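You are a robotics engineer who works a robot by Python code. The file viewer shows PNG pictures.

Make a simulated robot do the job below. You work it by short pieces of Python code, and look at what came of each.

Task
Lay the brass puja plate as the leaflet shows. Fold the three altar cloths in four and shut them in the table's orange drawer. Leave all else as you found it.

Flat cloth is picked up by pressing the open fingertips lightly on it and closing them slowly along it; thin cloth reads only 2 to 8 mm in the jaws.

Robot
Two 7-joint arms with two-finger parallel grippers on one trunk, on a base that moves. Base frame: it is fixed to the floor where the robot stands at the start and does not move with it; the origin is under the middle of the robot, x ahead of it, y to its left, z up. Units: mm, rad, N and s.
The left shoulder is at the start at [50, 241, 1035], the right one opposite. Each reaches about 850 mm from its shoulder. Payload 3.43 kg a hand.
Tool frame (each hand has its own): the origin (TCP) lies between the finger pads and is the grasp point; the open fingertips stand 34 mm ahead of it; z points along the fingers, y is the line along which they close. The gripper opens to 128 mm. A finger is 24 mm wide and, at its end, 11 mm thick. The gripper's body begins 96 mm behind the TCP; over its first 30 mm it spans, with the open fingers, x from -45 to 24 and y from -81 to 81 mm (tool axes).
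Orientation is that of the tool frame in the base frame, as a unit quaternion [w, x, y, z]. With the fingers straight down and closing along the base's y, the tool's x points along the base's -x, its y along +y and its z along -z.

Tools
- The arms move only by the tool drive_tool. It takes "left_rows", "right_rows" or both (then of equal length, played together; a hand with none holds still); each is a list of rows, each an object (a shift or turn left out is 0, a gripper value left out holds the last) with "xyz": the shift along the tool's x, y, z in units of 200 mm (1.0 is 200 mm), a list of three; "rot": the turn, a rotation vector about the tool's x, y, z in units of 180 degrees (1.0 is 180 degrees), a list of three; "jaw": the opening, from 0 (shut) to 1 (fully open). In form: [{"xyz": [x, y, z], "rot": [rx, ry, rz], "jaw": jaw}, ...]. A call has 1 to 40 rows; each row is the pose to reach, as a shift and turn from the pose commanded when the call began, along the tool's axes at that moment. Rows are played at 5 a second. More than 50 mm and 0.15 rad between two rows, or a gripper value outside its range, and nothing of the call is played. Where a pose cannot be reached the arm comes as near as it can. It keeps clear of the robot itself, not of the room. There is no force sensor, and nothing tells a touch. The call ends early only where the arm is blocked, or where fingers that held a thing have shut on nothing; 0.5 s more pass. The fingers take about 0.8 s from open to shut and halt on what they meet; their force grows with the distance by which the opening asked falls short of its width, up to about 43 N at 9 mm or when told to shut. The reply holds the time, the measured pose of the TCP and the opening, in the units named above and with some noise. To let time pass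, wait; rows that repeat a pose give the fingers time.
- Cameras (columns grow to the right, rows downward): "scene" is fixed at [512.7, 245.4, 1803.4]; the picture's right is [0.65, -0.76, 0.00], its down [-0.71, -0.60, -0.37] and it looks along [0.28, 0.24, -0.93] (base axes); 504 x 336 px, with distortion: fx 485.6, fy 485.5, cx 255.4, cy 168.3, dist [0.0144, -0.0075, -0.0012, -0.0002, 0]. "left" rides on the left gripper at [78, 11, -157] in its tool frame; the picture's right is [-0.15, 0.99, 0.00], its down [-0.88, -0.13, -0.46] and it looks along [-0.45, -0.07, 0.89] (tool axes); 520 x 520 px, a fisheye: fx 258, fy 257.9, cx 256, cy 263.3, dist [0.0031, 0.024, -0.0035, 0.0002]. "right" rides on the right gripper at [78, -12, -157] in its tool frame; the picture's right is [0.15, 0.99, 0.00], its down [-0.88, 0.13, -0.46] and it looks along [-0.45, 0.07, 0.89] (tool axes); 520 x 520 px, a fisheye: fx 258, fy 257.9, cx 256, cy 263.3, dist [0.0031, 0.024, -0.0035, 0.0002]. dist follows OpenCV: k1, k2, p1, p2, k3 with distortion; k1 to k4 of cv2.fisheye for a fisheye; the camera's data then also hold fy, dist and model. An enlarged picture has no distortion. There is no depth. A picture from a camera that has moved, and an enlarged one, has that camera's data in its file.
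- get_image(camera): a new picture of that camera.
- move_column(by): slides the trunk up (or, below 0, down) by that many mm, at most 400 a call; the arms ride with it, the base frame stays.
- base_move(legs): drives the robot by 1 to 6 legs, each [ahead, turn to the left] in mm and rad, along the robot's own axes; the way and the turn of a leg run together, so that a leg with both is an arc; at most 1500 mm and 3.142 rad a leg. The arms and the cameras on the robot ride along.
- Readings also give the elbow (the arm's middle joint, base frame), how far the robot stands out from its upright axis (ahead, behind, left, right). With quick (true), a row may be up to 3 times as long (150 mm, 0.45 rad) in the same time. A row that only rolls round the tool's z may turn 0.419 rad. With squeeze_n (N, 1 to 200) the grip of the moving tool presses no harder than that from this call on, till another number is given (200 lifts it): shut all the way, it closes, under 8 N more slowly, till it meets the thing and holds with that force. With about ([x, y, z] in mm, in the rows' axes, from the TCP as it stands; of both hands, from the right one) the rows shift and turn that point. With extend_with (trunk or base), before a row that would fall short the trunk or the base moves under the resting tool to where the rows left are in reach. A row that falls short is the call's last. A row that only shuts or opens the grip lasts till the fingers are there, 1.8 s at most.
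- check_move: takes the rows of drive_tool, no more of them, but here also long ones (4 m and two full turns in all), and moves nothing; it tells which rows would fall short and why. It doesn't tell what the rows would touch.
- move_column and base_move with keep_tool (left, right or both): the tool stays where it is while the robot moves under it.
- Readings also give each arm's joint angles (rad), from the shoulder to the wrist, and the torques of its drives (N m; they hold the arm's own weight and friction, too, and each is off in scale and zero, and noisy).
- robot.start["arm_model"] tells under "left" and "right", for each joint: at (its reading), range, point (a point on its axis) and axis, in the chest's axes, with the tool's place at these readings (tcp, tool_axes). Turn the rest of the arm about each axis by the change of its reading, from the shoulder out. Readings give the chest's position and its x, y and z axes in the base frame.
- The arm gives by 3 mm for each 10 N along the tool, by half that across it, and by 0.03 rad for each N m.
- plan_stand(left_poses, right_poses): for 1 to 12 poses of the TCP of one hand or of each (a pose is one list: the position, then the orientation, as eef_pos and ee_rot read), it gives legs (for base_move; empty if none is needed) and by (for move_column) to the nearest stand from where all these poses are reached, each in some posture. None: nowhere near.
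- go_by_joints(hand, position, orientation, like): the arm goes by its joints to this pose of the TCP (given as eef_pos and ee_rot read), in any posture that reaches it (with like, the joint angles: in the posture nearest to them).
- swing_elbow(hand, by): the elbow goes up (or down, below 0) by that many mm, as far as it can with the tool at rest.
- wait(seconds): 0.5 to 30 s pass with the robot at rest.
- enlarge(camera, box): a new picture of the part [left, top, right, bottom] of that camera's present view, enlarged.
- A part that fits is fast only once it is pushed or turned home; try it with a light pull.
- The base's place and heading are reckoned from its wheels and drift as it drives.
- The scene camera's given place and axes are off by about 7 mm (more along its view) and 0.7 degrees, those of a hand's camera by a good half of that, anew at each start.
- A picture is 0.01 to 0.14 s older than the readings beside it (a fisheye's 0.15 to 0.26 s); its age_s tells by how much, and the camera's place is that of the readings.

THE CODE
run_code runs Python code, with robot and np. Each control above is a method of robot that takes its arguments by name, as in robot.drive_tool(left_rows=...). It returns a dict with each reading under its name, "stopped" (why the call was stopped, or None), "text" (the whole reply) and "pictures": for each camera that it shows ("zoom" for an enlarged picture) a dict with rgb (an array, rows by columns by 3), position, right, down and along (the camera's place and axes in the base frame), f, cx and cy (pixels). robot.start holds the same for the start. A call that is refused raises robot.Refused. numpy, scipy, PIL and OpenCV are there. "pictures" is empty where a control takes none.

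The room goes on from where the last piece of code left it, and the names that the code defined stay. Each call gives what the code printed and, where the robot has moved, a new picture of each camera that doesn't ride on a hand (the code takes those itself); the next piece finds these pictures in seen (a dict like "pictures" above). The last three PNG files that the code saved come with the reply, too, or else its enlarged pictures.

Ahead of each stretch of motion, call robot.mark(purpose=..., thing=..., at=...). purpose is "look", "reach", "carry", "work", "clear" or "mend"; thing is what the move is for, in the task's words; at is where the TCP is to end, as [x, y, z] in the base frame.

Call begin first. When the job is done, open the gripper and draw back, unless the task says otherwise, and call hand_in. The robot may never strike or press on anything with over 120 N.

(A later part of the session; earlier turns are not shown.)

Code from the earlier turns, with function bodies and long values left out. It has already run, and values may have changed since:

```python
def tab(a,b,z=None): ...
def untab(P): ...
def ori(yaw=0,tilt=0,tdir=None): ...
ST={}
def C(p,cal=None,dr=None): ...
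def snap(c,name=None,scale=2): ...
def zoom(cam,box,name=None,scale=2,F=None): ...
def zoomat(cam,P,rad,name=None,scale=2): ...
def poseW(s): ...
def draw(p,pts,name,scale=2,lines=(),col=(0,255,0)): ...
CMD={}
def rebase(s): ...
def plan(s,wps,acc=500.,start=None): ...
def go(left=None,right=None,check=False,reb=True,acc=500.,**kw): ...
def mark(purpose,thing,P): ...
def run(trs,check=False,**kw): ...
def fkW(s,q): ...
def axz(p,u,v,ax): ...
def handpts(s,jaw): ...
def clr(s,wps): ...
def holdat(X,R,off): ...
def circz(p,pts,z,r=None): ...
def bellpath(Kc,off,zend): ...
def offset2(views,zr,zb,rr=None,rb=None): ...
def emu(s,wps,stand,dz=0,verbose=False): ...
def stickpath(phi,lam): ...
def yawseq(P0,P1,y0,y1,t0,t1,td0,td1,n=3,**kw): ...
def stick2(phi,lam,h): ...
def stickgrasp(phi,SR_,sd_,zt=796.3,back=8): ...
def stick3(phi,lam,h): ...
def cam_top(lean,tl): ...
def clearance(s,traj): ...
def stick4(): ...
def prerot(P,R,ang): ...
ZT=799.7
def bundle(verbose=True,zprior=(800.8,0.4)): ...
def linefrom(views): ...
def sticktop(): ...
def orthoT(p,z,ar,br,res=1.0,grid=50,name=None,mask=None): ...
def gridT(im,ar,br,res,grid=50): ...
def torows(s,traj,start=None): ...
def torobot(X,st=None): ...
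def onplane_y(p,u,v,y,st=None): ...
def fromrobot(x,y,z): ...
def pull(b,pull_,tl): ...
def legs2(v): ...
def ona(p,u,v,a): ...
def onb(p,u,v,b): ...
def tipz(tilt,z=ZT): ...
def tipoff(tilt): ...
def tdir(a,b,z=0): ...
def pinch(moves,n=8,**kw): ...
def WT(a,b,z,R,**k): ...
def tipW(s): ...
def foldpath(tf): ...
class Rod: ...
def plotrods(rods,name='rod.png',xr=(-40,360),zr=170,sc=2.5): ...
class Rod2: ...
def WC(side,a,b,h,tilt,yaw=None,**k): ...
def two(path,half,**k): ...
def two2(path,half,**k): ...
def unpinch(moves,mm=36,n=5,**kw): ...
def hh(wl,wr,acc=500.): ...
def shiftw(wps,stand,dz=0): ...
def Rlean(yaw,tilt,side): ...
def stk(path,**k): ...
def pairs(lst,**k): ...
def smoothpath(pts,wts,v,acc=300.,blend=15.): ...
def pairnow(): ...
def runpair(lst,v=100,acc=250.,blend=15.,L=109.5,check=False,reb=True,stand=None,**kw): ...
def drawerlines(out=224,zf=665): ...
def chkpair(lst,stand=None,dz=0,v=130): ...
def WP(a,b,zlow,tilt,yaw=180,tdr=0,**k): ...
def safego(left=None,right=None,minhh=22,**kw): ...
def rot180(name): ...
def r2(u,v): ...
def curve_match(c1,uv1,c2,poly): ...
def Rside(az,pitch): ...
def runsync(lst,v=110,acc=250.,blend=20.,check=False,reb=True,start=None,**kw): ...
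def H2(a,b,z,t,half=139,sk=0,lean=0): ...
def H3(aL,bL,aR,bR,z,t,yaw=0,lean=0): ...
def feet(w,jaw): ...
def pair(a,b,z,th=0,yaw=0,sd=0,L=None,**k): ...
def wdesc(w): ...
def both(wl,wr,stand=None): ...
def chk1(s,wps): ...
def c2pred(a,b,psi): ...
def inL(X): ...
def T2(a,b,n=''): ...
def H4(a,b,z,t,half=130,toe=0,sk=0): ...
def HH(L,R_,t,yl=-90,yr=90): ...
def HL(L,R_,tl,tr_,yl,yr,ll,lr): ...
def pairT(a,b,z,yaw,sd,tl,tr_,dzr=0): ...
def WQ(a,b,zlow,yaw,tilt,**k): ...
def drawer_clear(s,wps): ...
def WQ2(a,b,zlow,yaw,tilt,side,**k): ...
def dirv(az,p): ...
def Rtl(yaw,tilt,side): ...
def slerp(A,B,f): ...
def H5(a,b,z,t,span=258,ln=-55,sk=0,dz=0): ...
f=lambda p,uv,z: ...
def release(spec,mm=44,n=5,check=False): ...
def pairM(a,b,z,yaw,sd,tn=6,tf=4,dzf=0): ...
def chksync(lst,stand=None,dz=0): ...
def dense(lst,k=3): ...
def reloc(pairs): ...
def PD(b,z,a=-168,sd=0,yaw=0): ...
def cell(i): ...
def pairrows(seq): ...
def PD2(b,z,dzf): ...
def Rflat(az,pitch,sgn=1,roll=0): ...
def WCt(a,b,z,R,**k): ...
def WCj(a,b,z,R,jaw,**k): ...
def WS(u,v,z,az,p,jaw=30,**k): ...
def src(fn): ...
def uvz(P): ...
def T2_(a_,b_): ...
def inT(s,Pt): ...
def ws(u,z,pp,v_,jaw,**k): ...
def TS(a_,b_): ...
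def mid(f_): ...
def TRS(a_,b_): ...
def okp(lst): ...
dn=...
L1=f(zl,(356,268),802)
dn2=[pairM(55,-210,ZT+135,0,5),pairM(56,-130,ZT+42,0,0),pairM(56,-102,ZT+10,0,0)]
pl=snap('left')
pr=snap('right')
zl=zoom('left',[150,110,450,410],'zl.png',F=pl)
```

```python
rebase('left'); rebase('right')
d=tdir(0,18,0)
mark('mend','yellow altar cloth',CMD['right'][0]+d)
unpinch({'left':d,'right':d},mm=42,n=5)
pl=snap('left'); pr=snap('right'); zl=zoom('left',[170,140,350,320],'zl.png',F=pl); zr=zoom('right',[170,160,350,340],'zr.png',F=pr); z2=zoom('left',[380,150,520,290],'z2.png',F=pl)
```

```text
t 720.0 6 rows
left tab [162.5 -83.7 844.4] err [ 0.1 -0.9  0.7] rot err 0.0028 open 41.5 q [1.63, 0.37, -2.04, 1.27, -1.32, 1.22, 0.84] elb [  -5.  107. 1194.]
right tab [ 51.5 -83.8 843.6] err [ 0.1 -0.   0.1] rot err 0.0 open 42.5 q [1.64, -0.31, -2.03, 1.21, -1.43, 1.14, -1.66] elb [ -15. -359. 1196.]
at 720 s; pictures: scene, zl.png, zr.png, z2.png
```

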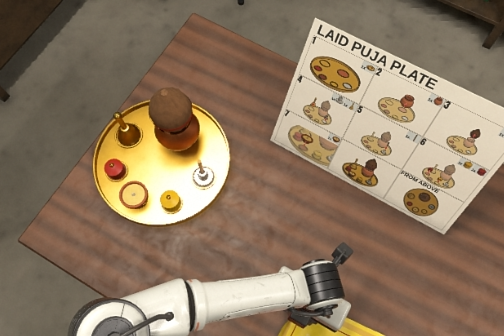

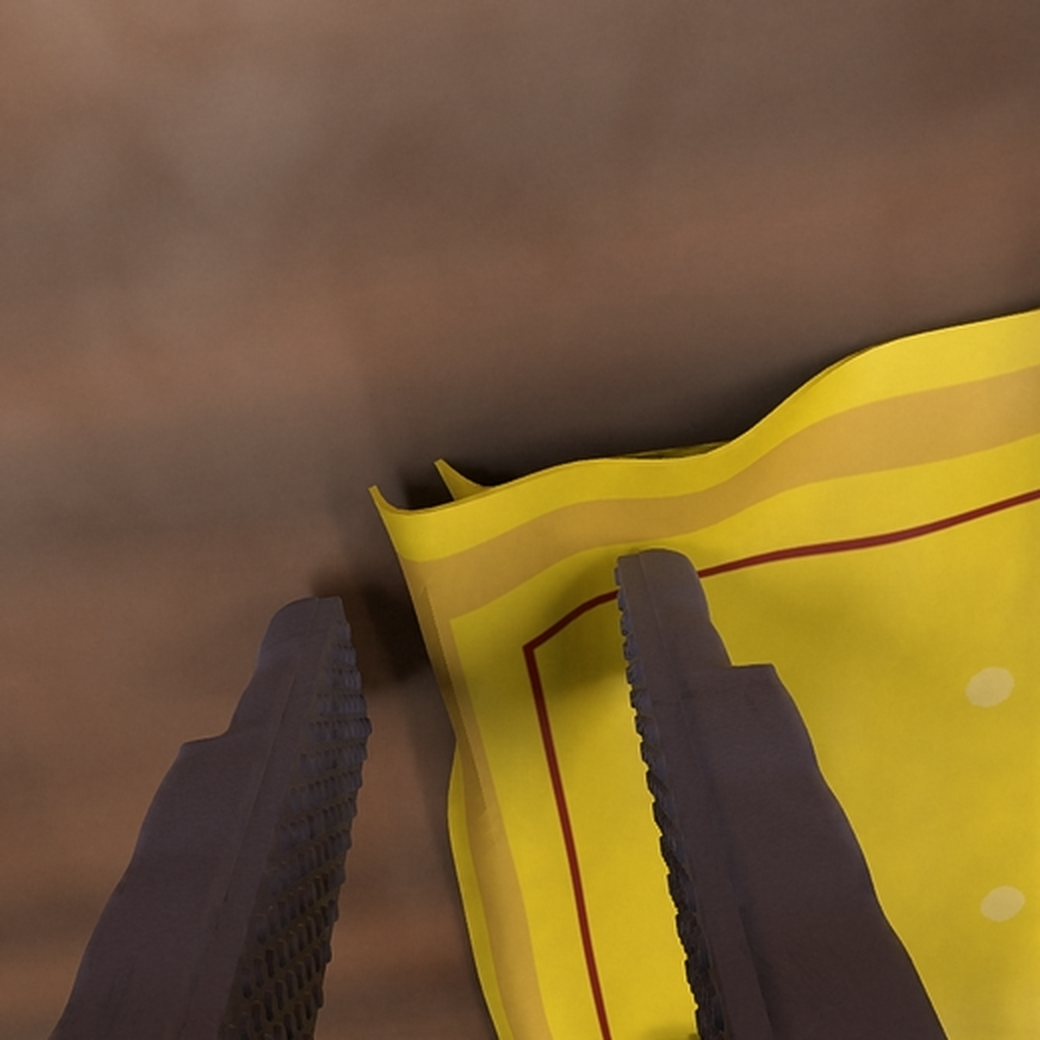

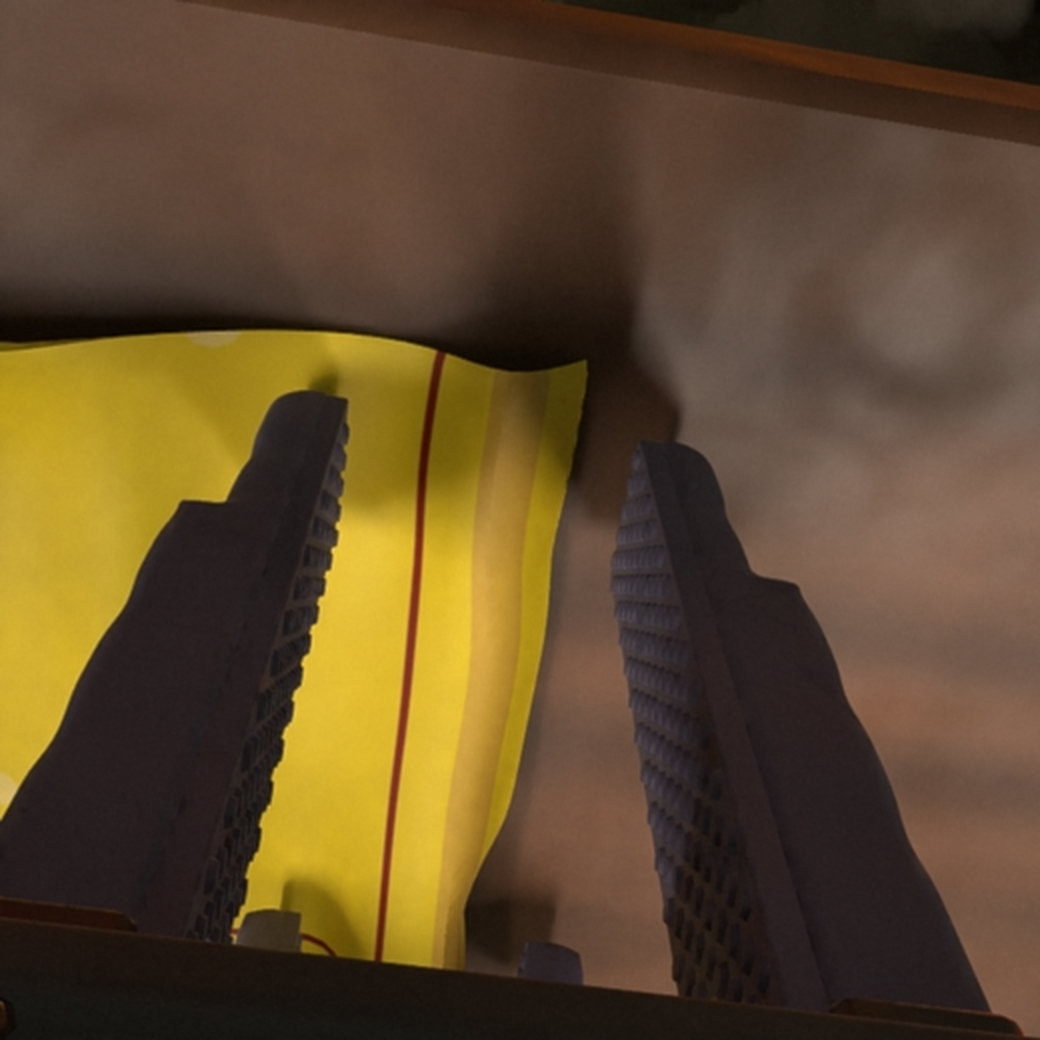

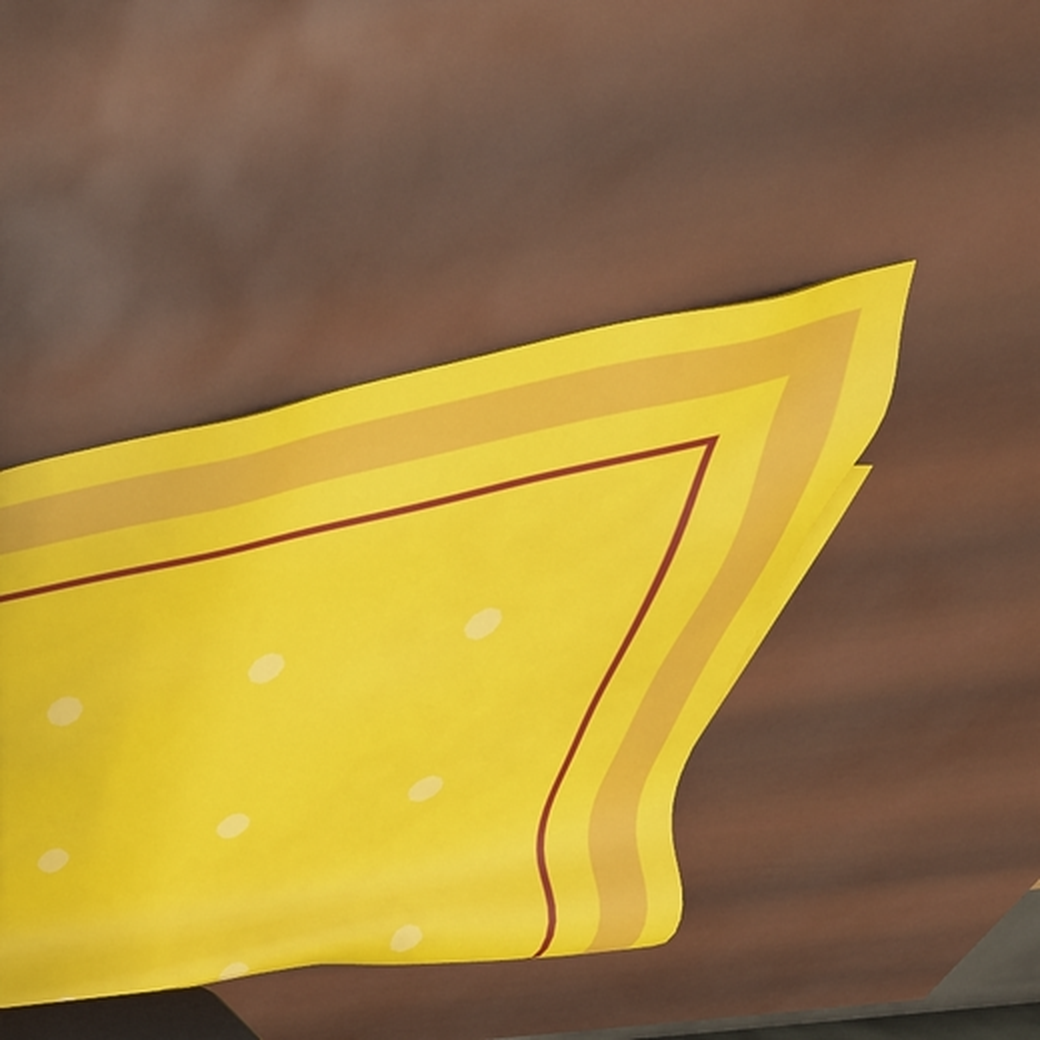

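```python
zl=zoom('left',[222,190,322,290],'zl.png',F=pl)
ps=snap('scene'); zs=zoom('scene',[275,290,375,336],'zs.png',F=ps)
print(f(z2,(915,261),801),f(z2,(872,466),801),f(z2,(682,925),812))
```

```text
[ 214.7 -359.   801. ] [ 173.7 -375.5  801. ] [  49.7 -387.1  812. ]
at 720 s; pictures: zl.png, zs.png
```

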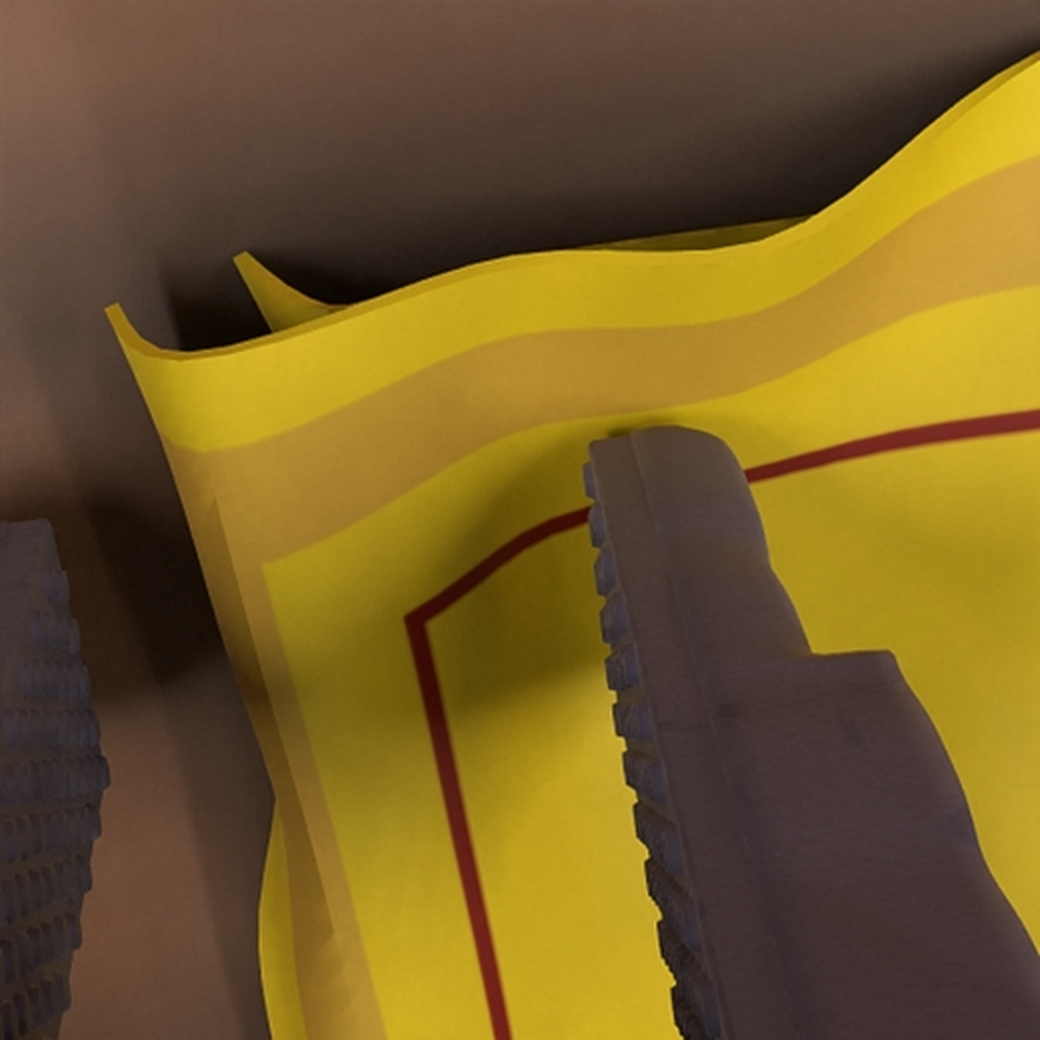

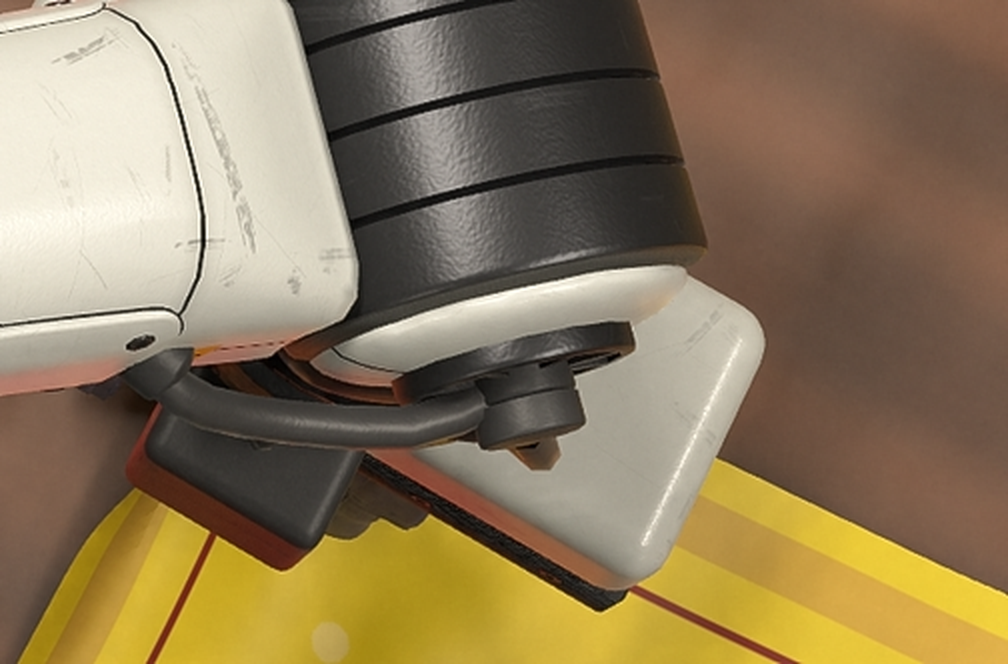

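```python
print('L4',f(zl,(112,305),800.5),'L3',f(zl,(242,255),800.5),'red corner',f(zl,(412,619),806),f(zl,(412,619),811))
zw=zoom('left',[180,100,500,420],'zl.png',F=pl)
o=orthoT(pl,803,(20,260),(-420,-40),0.4,50,'o.png')
o=orthoT(pr,803,(20,260),(-420,-40),0.4,50,'o2.png')
```

```text
L4 [184.4 -68.1 800.5] L3 [187.  -79.1 800.5] red corner [155.7 -88.3 806. ] [158.4 -88.5 811. ]
at 720 s; pictures: zl.png, o.png, o2.png
```

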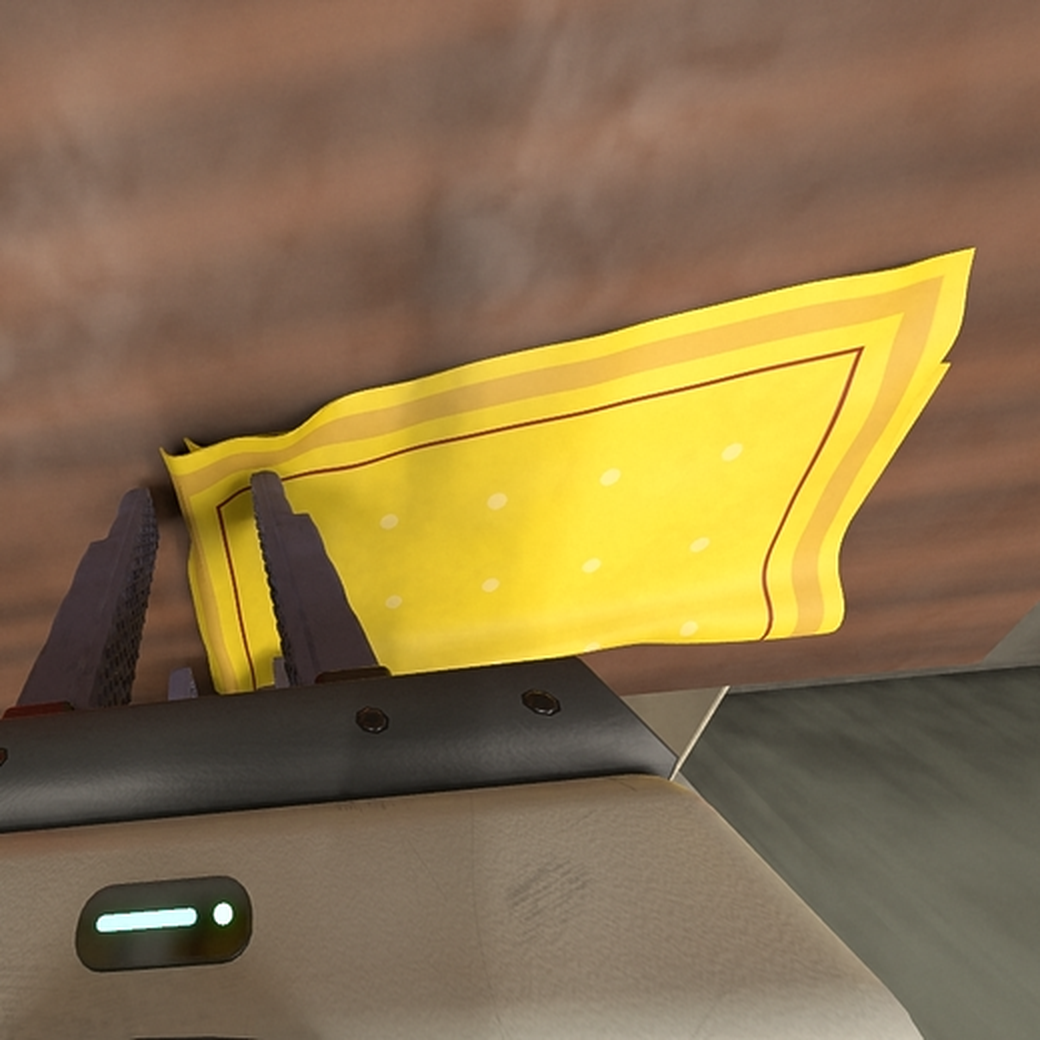

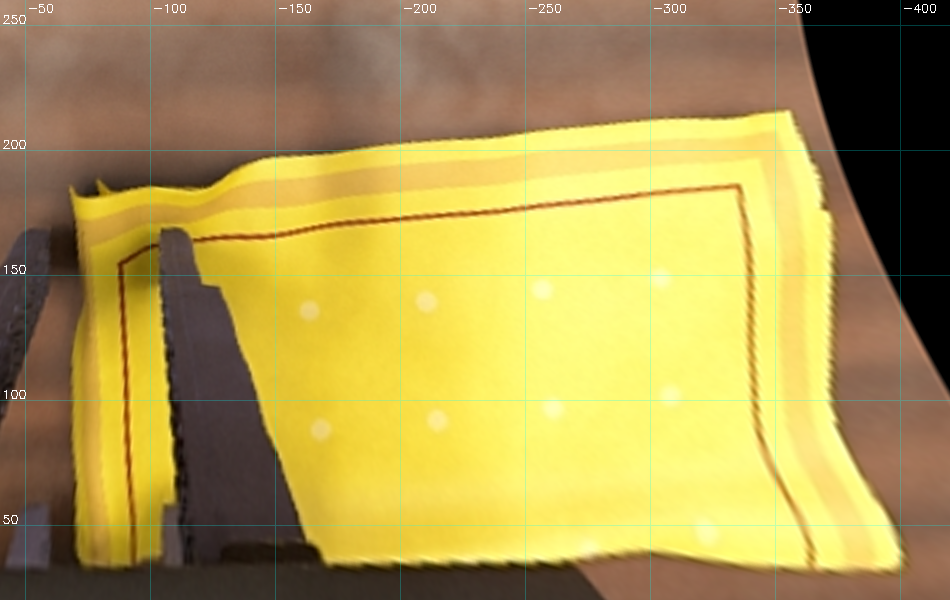

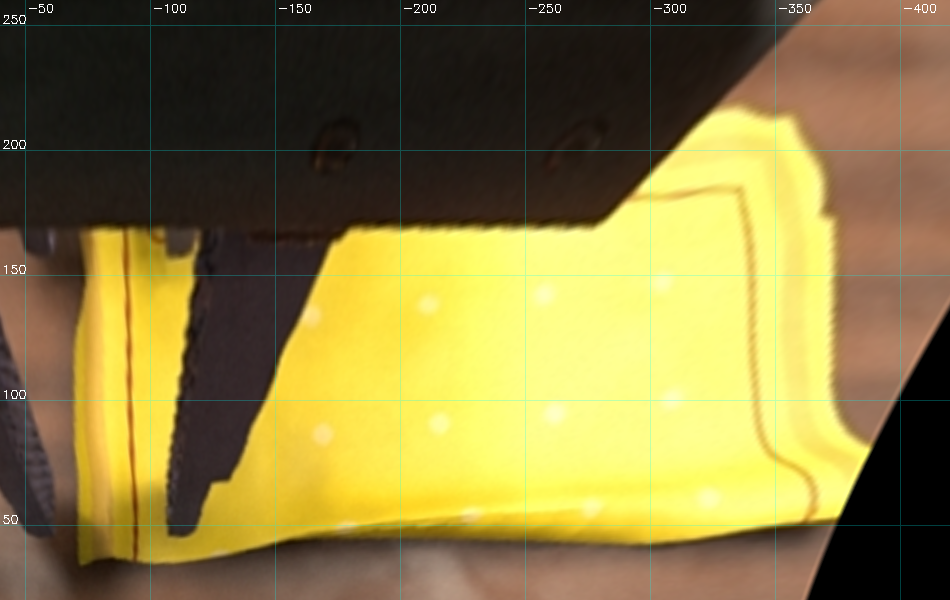

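```python
R180=ori(180,0,0)
wr=[WT(56,-88,848,ori(0,6,0),v=130,blend=20),WT(75,-215,868,ori(335,4,0),v=190,w=0.74,blend=40),WT(150,-320,868,ori(258,2,0),jaw=34,v=190,w=0.74,blend=40),WT(203,-356,838,R180,v=150,w=0.74,blend=0)]
RW=Rside(-70,8)
wl=[WT(163,-82,850,ori(180,-4,0),v=130,blend=20),WT(150,-40,930,slerp(ori(180,-4,0),RW,0.3),v=120,w=0.55,blend=40),WT(115,-110,952,RW,jaw=34,v=120,w=0.55,blend=0)]
print(hh(wl,wr)); print(chk1('left',wl)); print(chk1('right',wr+[WT(203,-356,801,R180),WT(205,-345,860,ori(185,2,0)),WT(210,-330,1020,ori(235,18,60)),WT(205,-330,1150,ori(285,28,85)),WT(185,-335,1240,ori(330,32,102))]))
rebase('left'); print(clearance('left',plan('left',wl)))
```

```text
[39, 34, 23, 23, 44, 77, 98, 118, 134, 134, 130, 134, 142, 144, 143, 145, 153, 165, 161, 161, 165, 168, 167, 168]
ok
ok
{'pot': (201, 11), 'bell': (296, 16), 'stick': (147, 15), 'red': (265, 14), 'yellow': (150, 18), 'lamp': (190, 18), 'leaflet': (256, 0), 'table': (26.6, 0)}
at 720 s; pictures: scene
```

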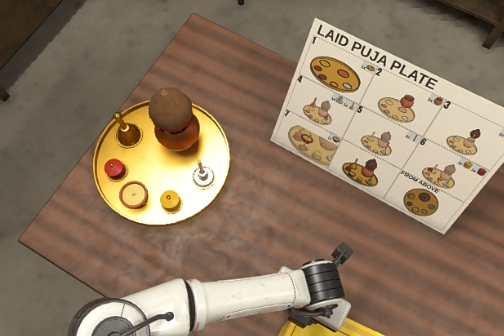

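```python
wl=[WT(165,-82,850,ori(180,-4,0),v=130,blend=20),WT(170,-45,900,ori(180,-3,0),v=110,blend=25),WT(115,-110,952,RW,jaw=34,v=120,w=0.6,blend=0)]
print(hh(wl,wr))
mark('mend','yellow altar cloth',WT(203,-356,801,R180)['P'])
safego(left=wl,right=wr,minhh=30)
pl=snap('left'); pr=snap('right'); zr=zoomat('right',tab(200,-355,802),55,'zr.png'); zl=zoomat('left',tab(200,-355,802),50,'zl.png')
```

```text
[40, 36, 22, 11, 30, 51, 61, 73, 94, 106, 108, 121, 140, 140, 139, 141, 149, 156, 154, 156, 162, 167, 167, 168]
hands too near [40, 36, 22, 11, 30, 51, 61, 73, 94, 106, 108, 121, 140, 140, 139, 141, 149, 156, 154, 156, 162, 167, 167, 168]
at 720 s; pictures: zr.png, zl.png
```

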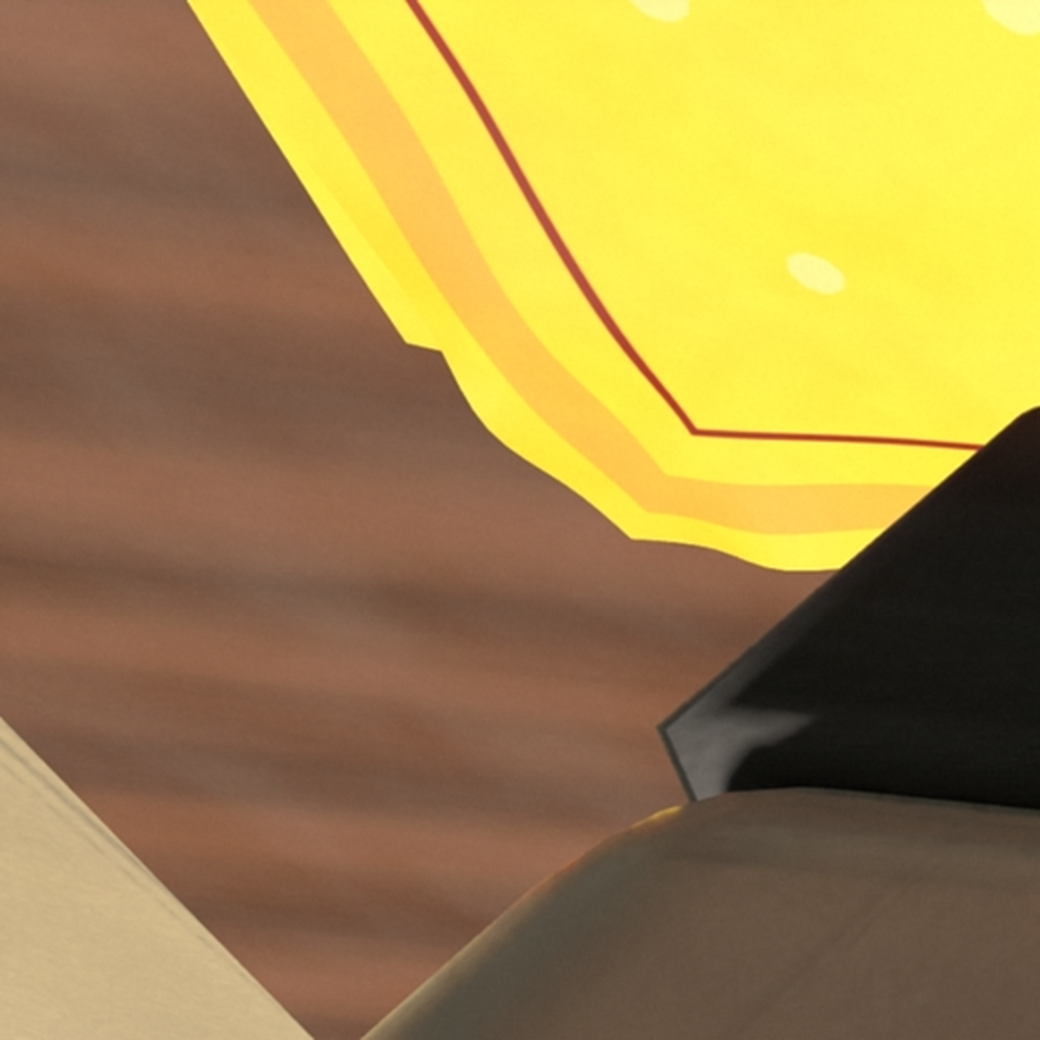

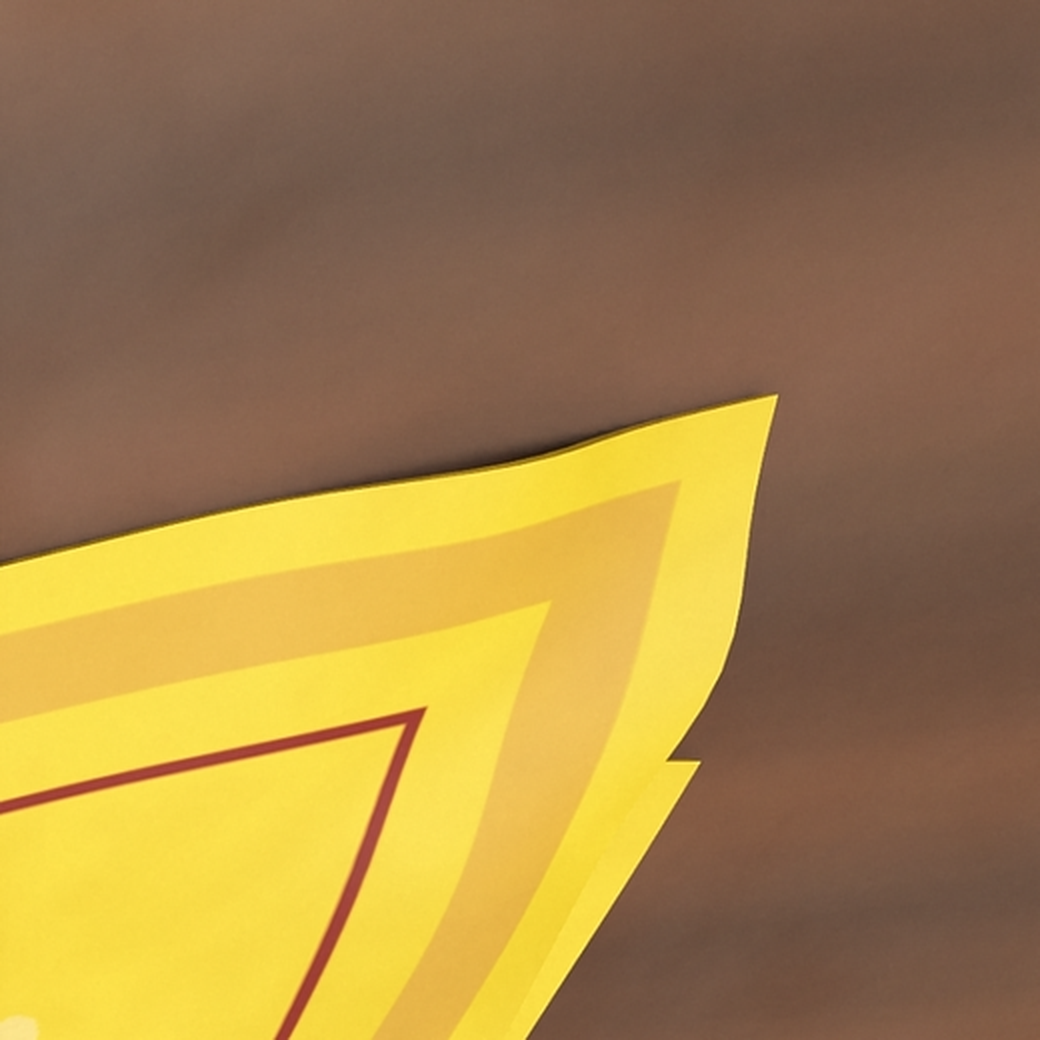

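```python
for a_,b_ in [((777,395),(632,539)),((680,482),(649,512)),((550,602),(668,475)),((424,709),(694,433)),((700,762),(406,342))]: print(T2_(a_,b_))
eR=[(632,539),(590,505),(540,470),(495,435),(470,400),(442,351)]
for uv in [(755,500),(745,590),(722,672),(690,730)]: print('end edge',curve_match(C(zl),uv,C(zr),eR))
eF=[(632,539),(700,546),(770,568),(840,570)]
for uv in [(650,422),(550,457),(450,476)]: print('far edge',curve_match(C(zl),uv,C(zr),eF))
wr=[WT(54,-88,848,ori(0,6,0),v=130,blend=20),WT(58,-200,866,ori(0,5,0),v=190,w=0.74,blend=25),WT(140,-320,868,ori(268,2,0),jaw=34,v=190,w=0.74,blend=40),WT(203,-352,838,R180,v=150,w=0.74,blend=0)]
print(hh(wl,wr))
```

```text
(array([ 215.1, -357.2,  802.2]), 0.2)
(array([ 207.6, -351.6,  802.4]), 0.3)
(array([ 196.6, -343.6,  803.3]), 0.2)
(array([ 186.1, -335.9,  803.2]), 0.3)
(array([ 174.1, -373.9,  802. ]), 0.2)
end edge (array([ 204.4, -361. ,  802.8]), 0.0, array([575., 495.]))
end edge (array([ 194.8, -364.7,  803.7]), 0.0, array([519., 454.]))
end edge (array([ 185.6, -367.5,  803.6]), 0.2, array([476., 409.]))
end edge (array([ 181.4, -359.5,  809.3]), 0.4, array([485., 420.]))
far edge (array([ 214.3, -345.1,  802.6]), 0.1, array([703., 547.]))
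far edge (array([ 213.1, -331.8,  806.1]), 0.0, array([767., 567.]))
far edge (array([ 212.6, -322.7,  805.7]), 0.0, array([825., 570.]))
[41, 44, 44, 45, 41, 40, 56, 76, 91, 102, 119, 133, 129, 130, 136, 139, 136, 134, 138, 149, 151, 151, 156, 163, 162, 163, 164]
at 720 s; pictures: none, as the robot has not moved
```

```python
RP=ori(192,1,102); JP=30
ea=np.array([np.cos(np.radians(192)),np.sin(np.radians(192))]); eb=np.array([np.cos(np.radians(102)),np.sin(np.radians(102))])
ctr=np.array([215.1,-357.2])+ea*9.5+eb*(JP/2-6); print(ctr)
wr=[WT(54,-88,848,ori(0,6,0),v=130,blend=20),WT(58,-200,866,ori(0,5,0),v=190,w=0.74,blend=25),WT(140,-320,866,ori(272,2,0),jaw=JP,v=190,w=0.74,blend=40),WT(*ctr,822,RP,v=150,w=0.74,blend=0)]
mark('mend','yellow altar cloth',WT(*ctr,800,RP)['P'])
safego(left=wl,right=wr,minhh=30)
pl=snap('left'); pr=snap('right'); zr=zoomat('right',tab(200,-350,802),50); zl=zoomat('left',tab(205,-350,808),40,'zl.png')
_=draw(zr,[],'zr.png',lines=feet(WT(*ctr,801,RP),JP))
```

```text
[ 203.93639258 -350.37183266]
25 rows; every row is in reach
t 725.3 25 rows
left tab [103.5 -77.7 956.5] err [ 0.1 -0.7  0.2] rot err 0.0019 open 35.5 q [1.04, 1.2, -1.56, 1.81, 0.09, 0.59, 1.01] elb [-186.  295. 1117.]
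right tab [ 204.5 -351.   856.1] err [-0.4 -0.1 -0.1] rot err 0.0038 open 29.3 q [1.71, 0.23, -2.19, 1.1, -1.13, 1.12, 0.51] elb [  -2. -526. 1214.]
at 725 s; pictures: scene, zl.png, zr.png
```

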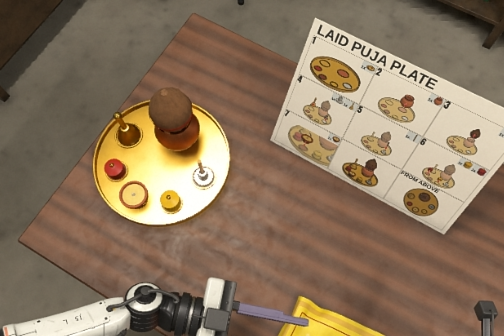

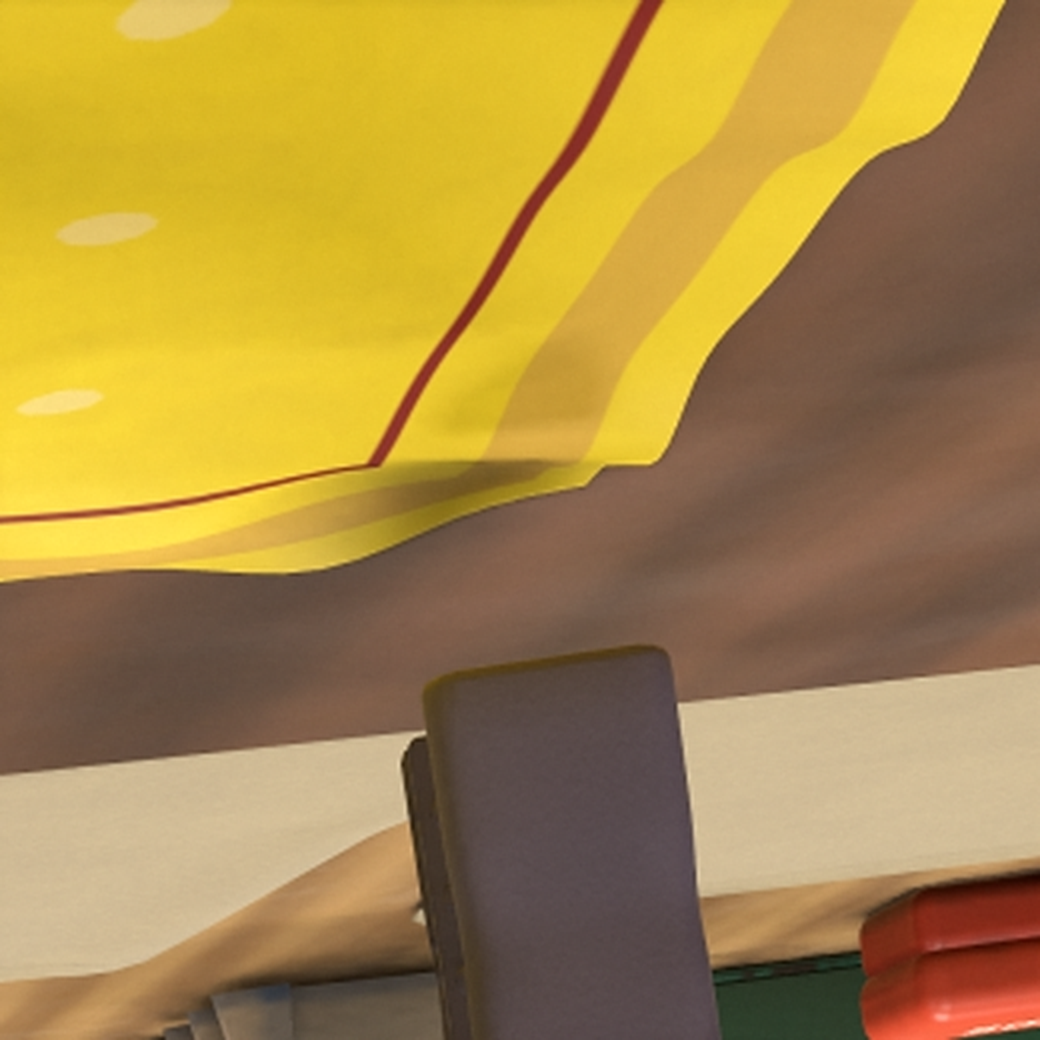

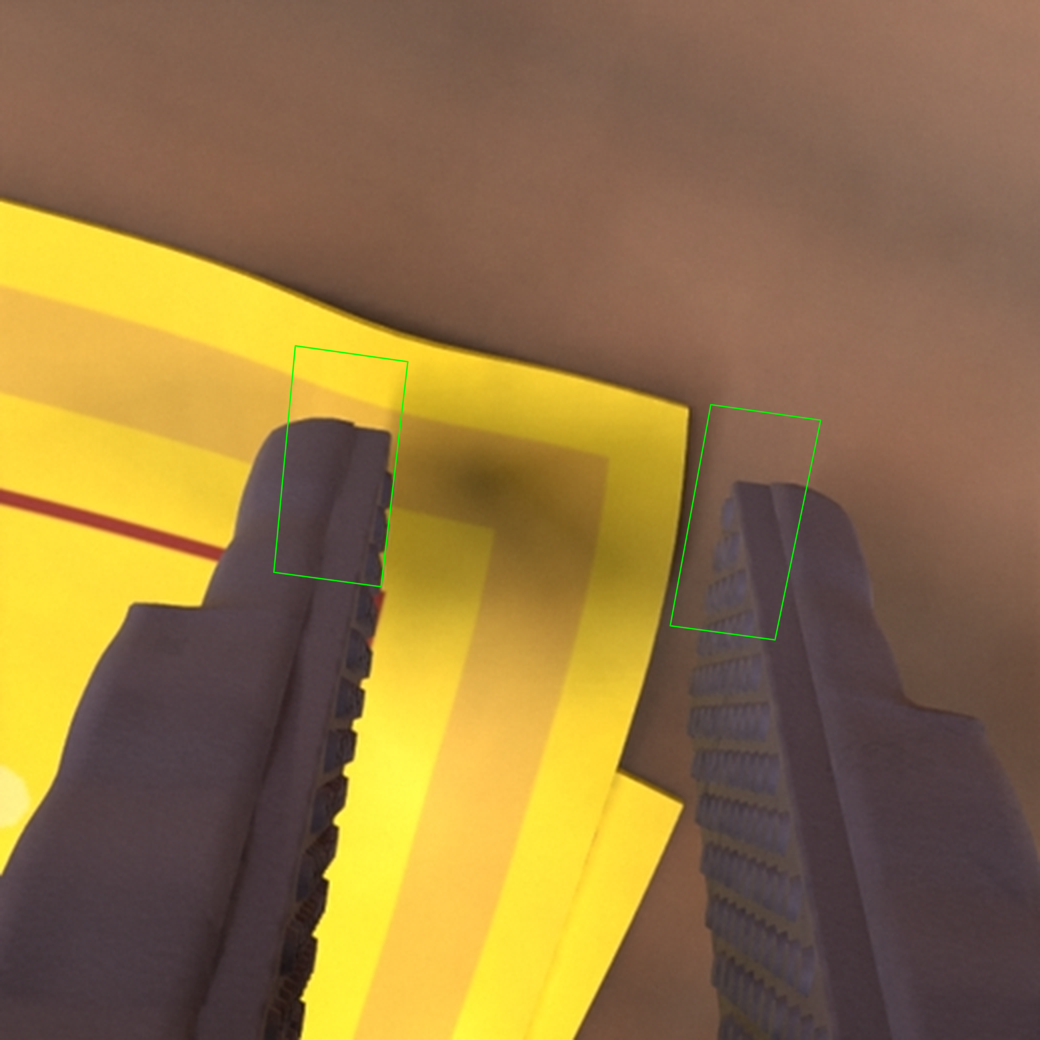

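```python
c2=ctr-3*eb-2*ea
go(right=[WT(*c2,812,RP,v=45,blend=4),WT(*c2,ZT+0.4,RP,v=35,blend=0)])
P,R=poseW('right'); o=ST['right_opening']; print([untab(P+R@np.array([0,sy*(o/2+5),34.])).round(1).tolist() for sy in(-1,1)])
zr=zoomat('right',tab(200,-350,802),50,'zr.png')
```

```text
t 726.4 3 rows
right tab [ 206.6 -353.3  835.6] err [ 0.  -0.1 -1.5] rot err 0.0039 open 29.3 q [1.66, 0.22, -2.2, 1.06, -1.14, 1.09, 0.49] elb [  -0. -523. 1200.]
[[202.4, -333.7, 801.9], [210.7, -372.1, 801.3]]
at 726 s; pictures: scene, zr.png
```

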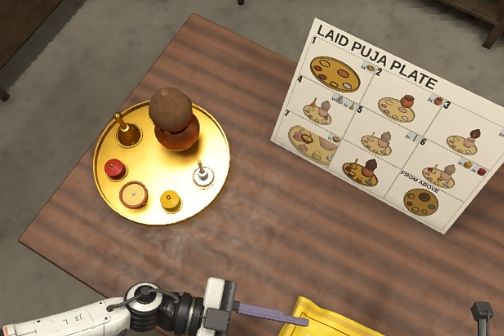

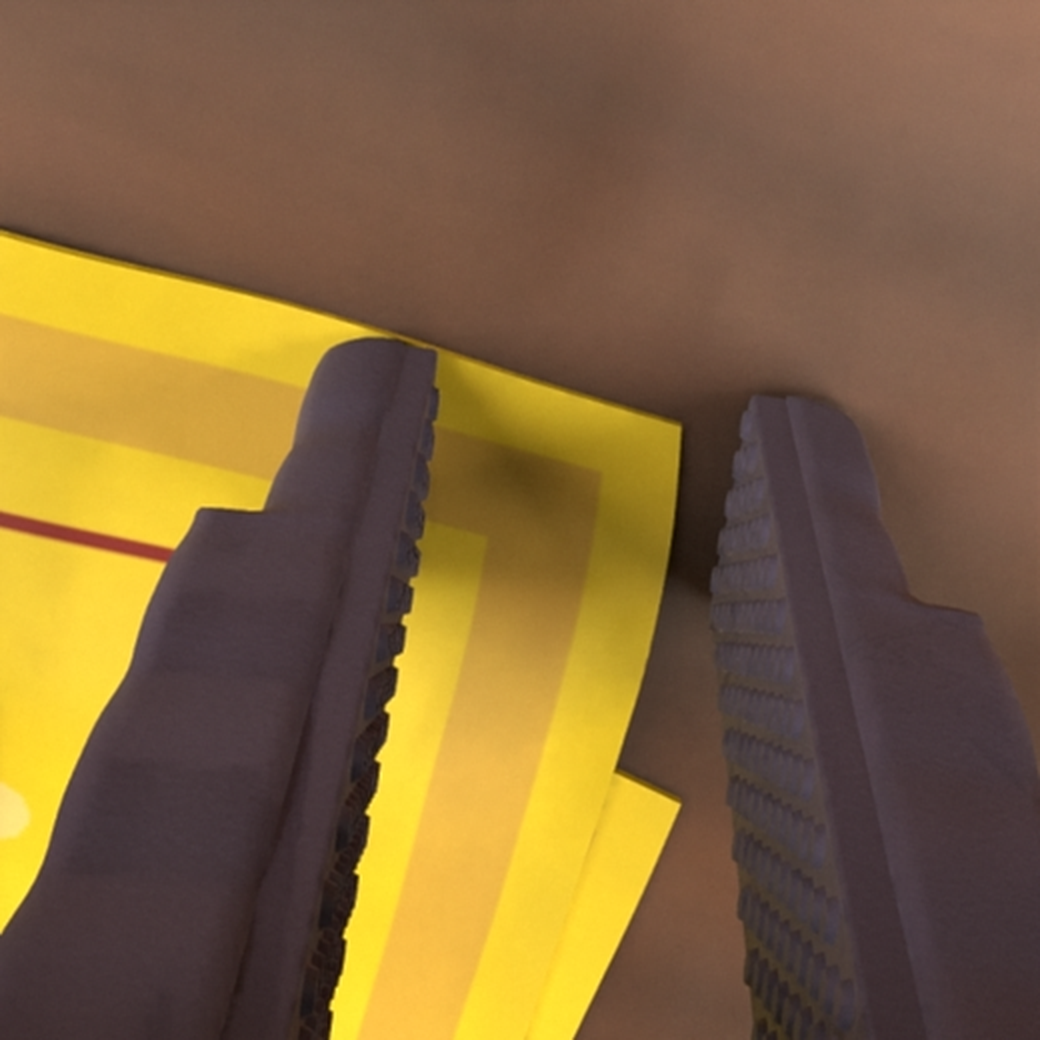

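```python
d=tdir(*(eb*13.5),0)
pinch({'right':d},n=7)
zr=zoomat('right',tab(202,-340,806),45,'zr.png'); zl=zoomat('left',tab(205,-340,808),40,'zl.png')
```

```text
t 728.4 8 rows
right tab [ 203.4 -340.4  835.8] err [ 0.4  0.2 -1.7] rot err 0.0049 open 1.0 q [1.67, 0.2, -2.2, 1.07, -1.15, 1.09, 0.52] elb [ 1.00e+00 -5.16e+02  1.20e+03]
at 728 s; pictures: scene, zr.png, zl.png
```

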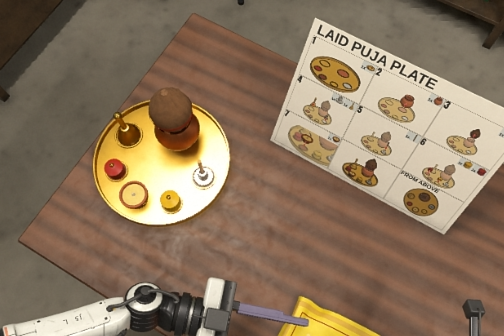

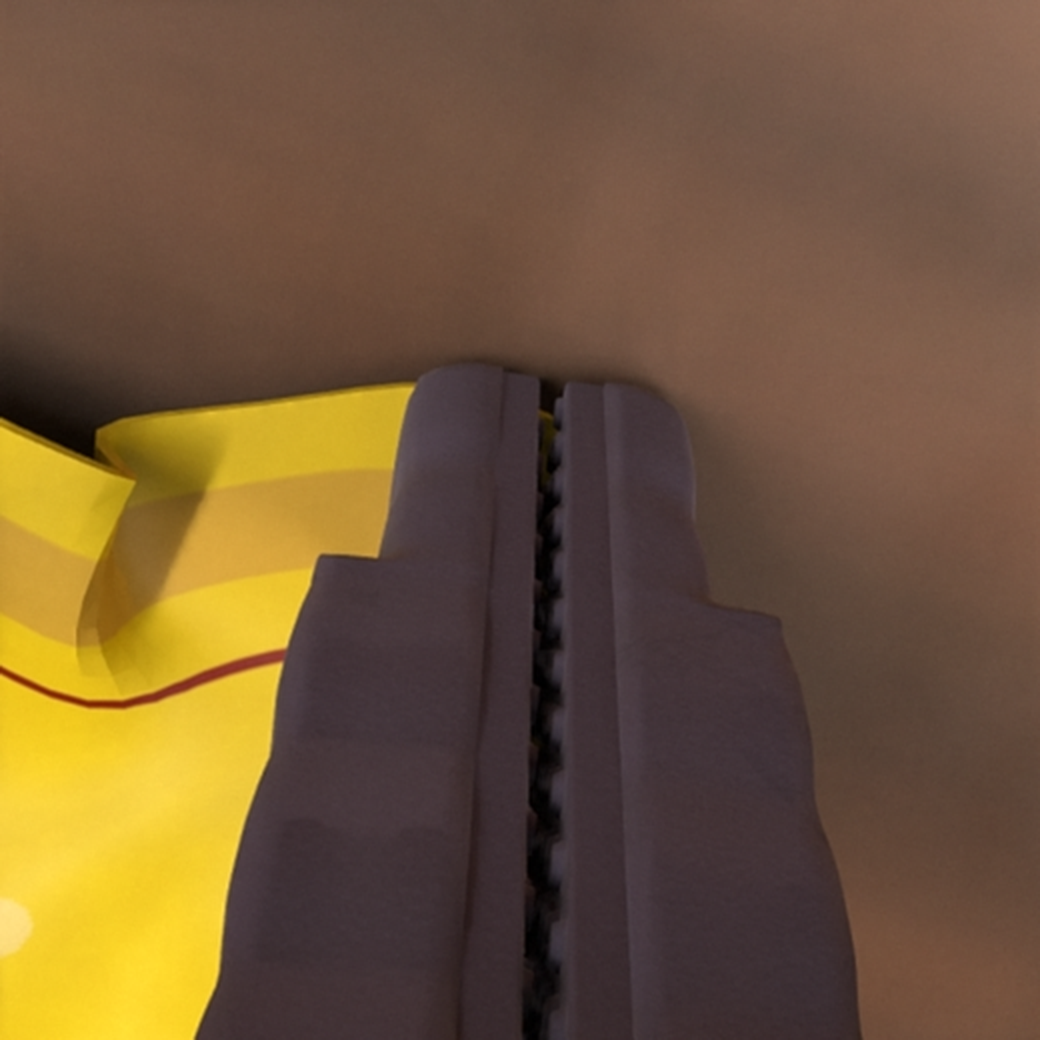

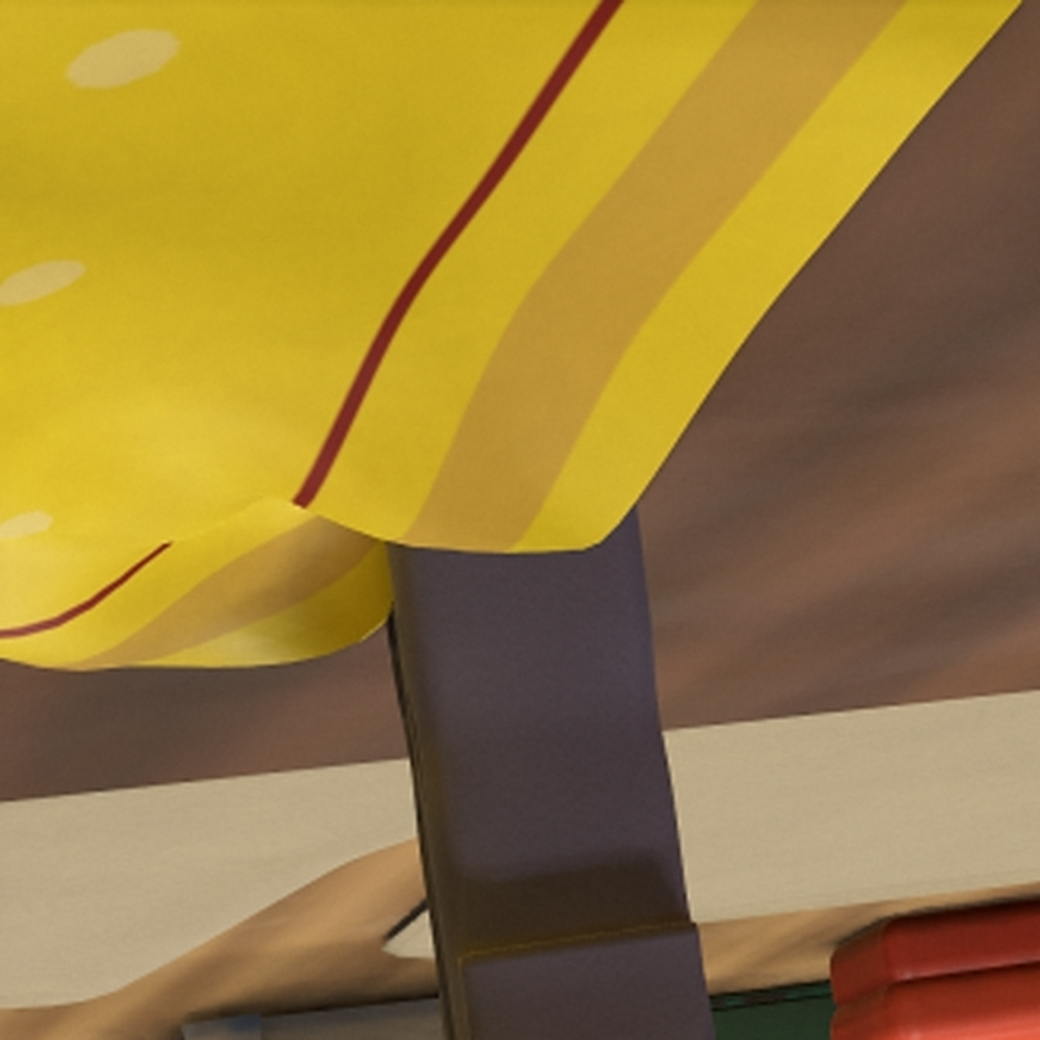

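```python
RP0=ori(192,0,102)
rebase('right'); P,R=CMD['right']; up=np.array([0,0,1.]); dv=tdir(*eb,0)
tr=[(P+up*2.5,R,6/128),(P+up*4-dv*2,slerp(R,RP0,.5),18/128),(P+up*4-dv*6,RP0,30/128),(P+up*4-dv*10,RP0,30/128),(P+up*4-dv*11,RP0,30/128)]
mark('mend','yellow altar cloth',tr[-1][0])
run({'right':tr})
zr=zoomat('right',tab(202,-345,804),50,'zr.png'); zl=zoomat('left',tab(205,-340,808),40,'zl.png')
```

```text
t 729.6 5 rows
right tab [ 205.5 -351.4  838.5] err [0.2 0.3 1.3] rot err 0.0049 open 30.0 q [1.67, 0.21, -2.2, 1.07, -1.15, 1.11, 0.51] elb [   0. -520. 1202.]
at 730 s; pictures: scene, zr.png, zl.png
```

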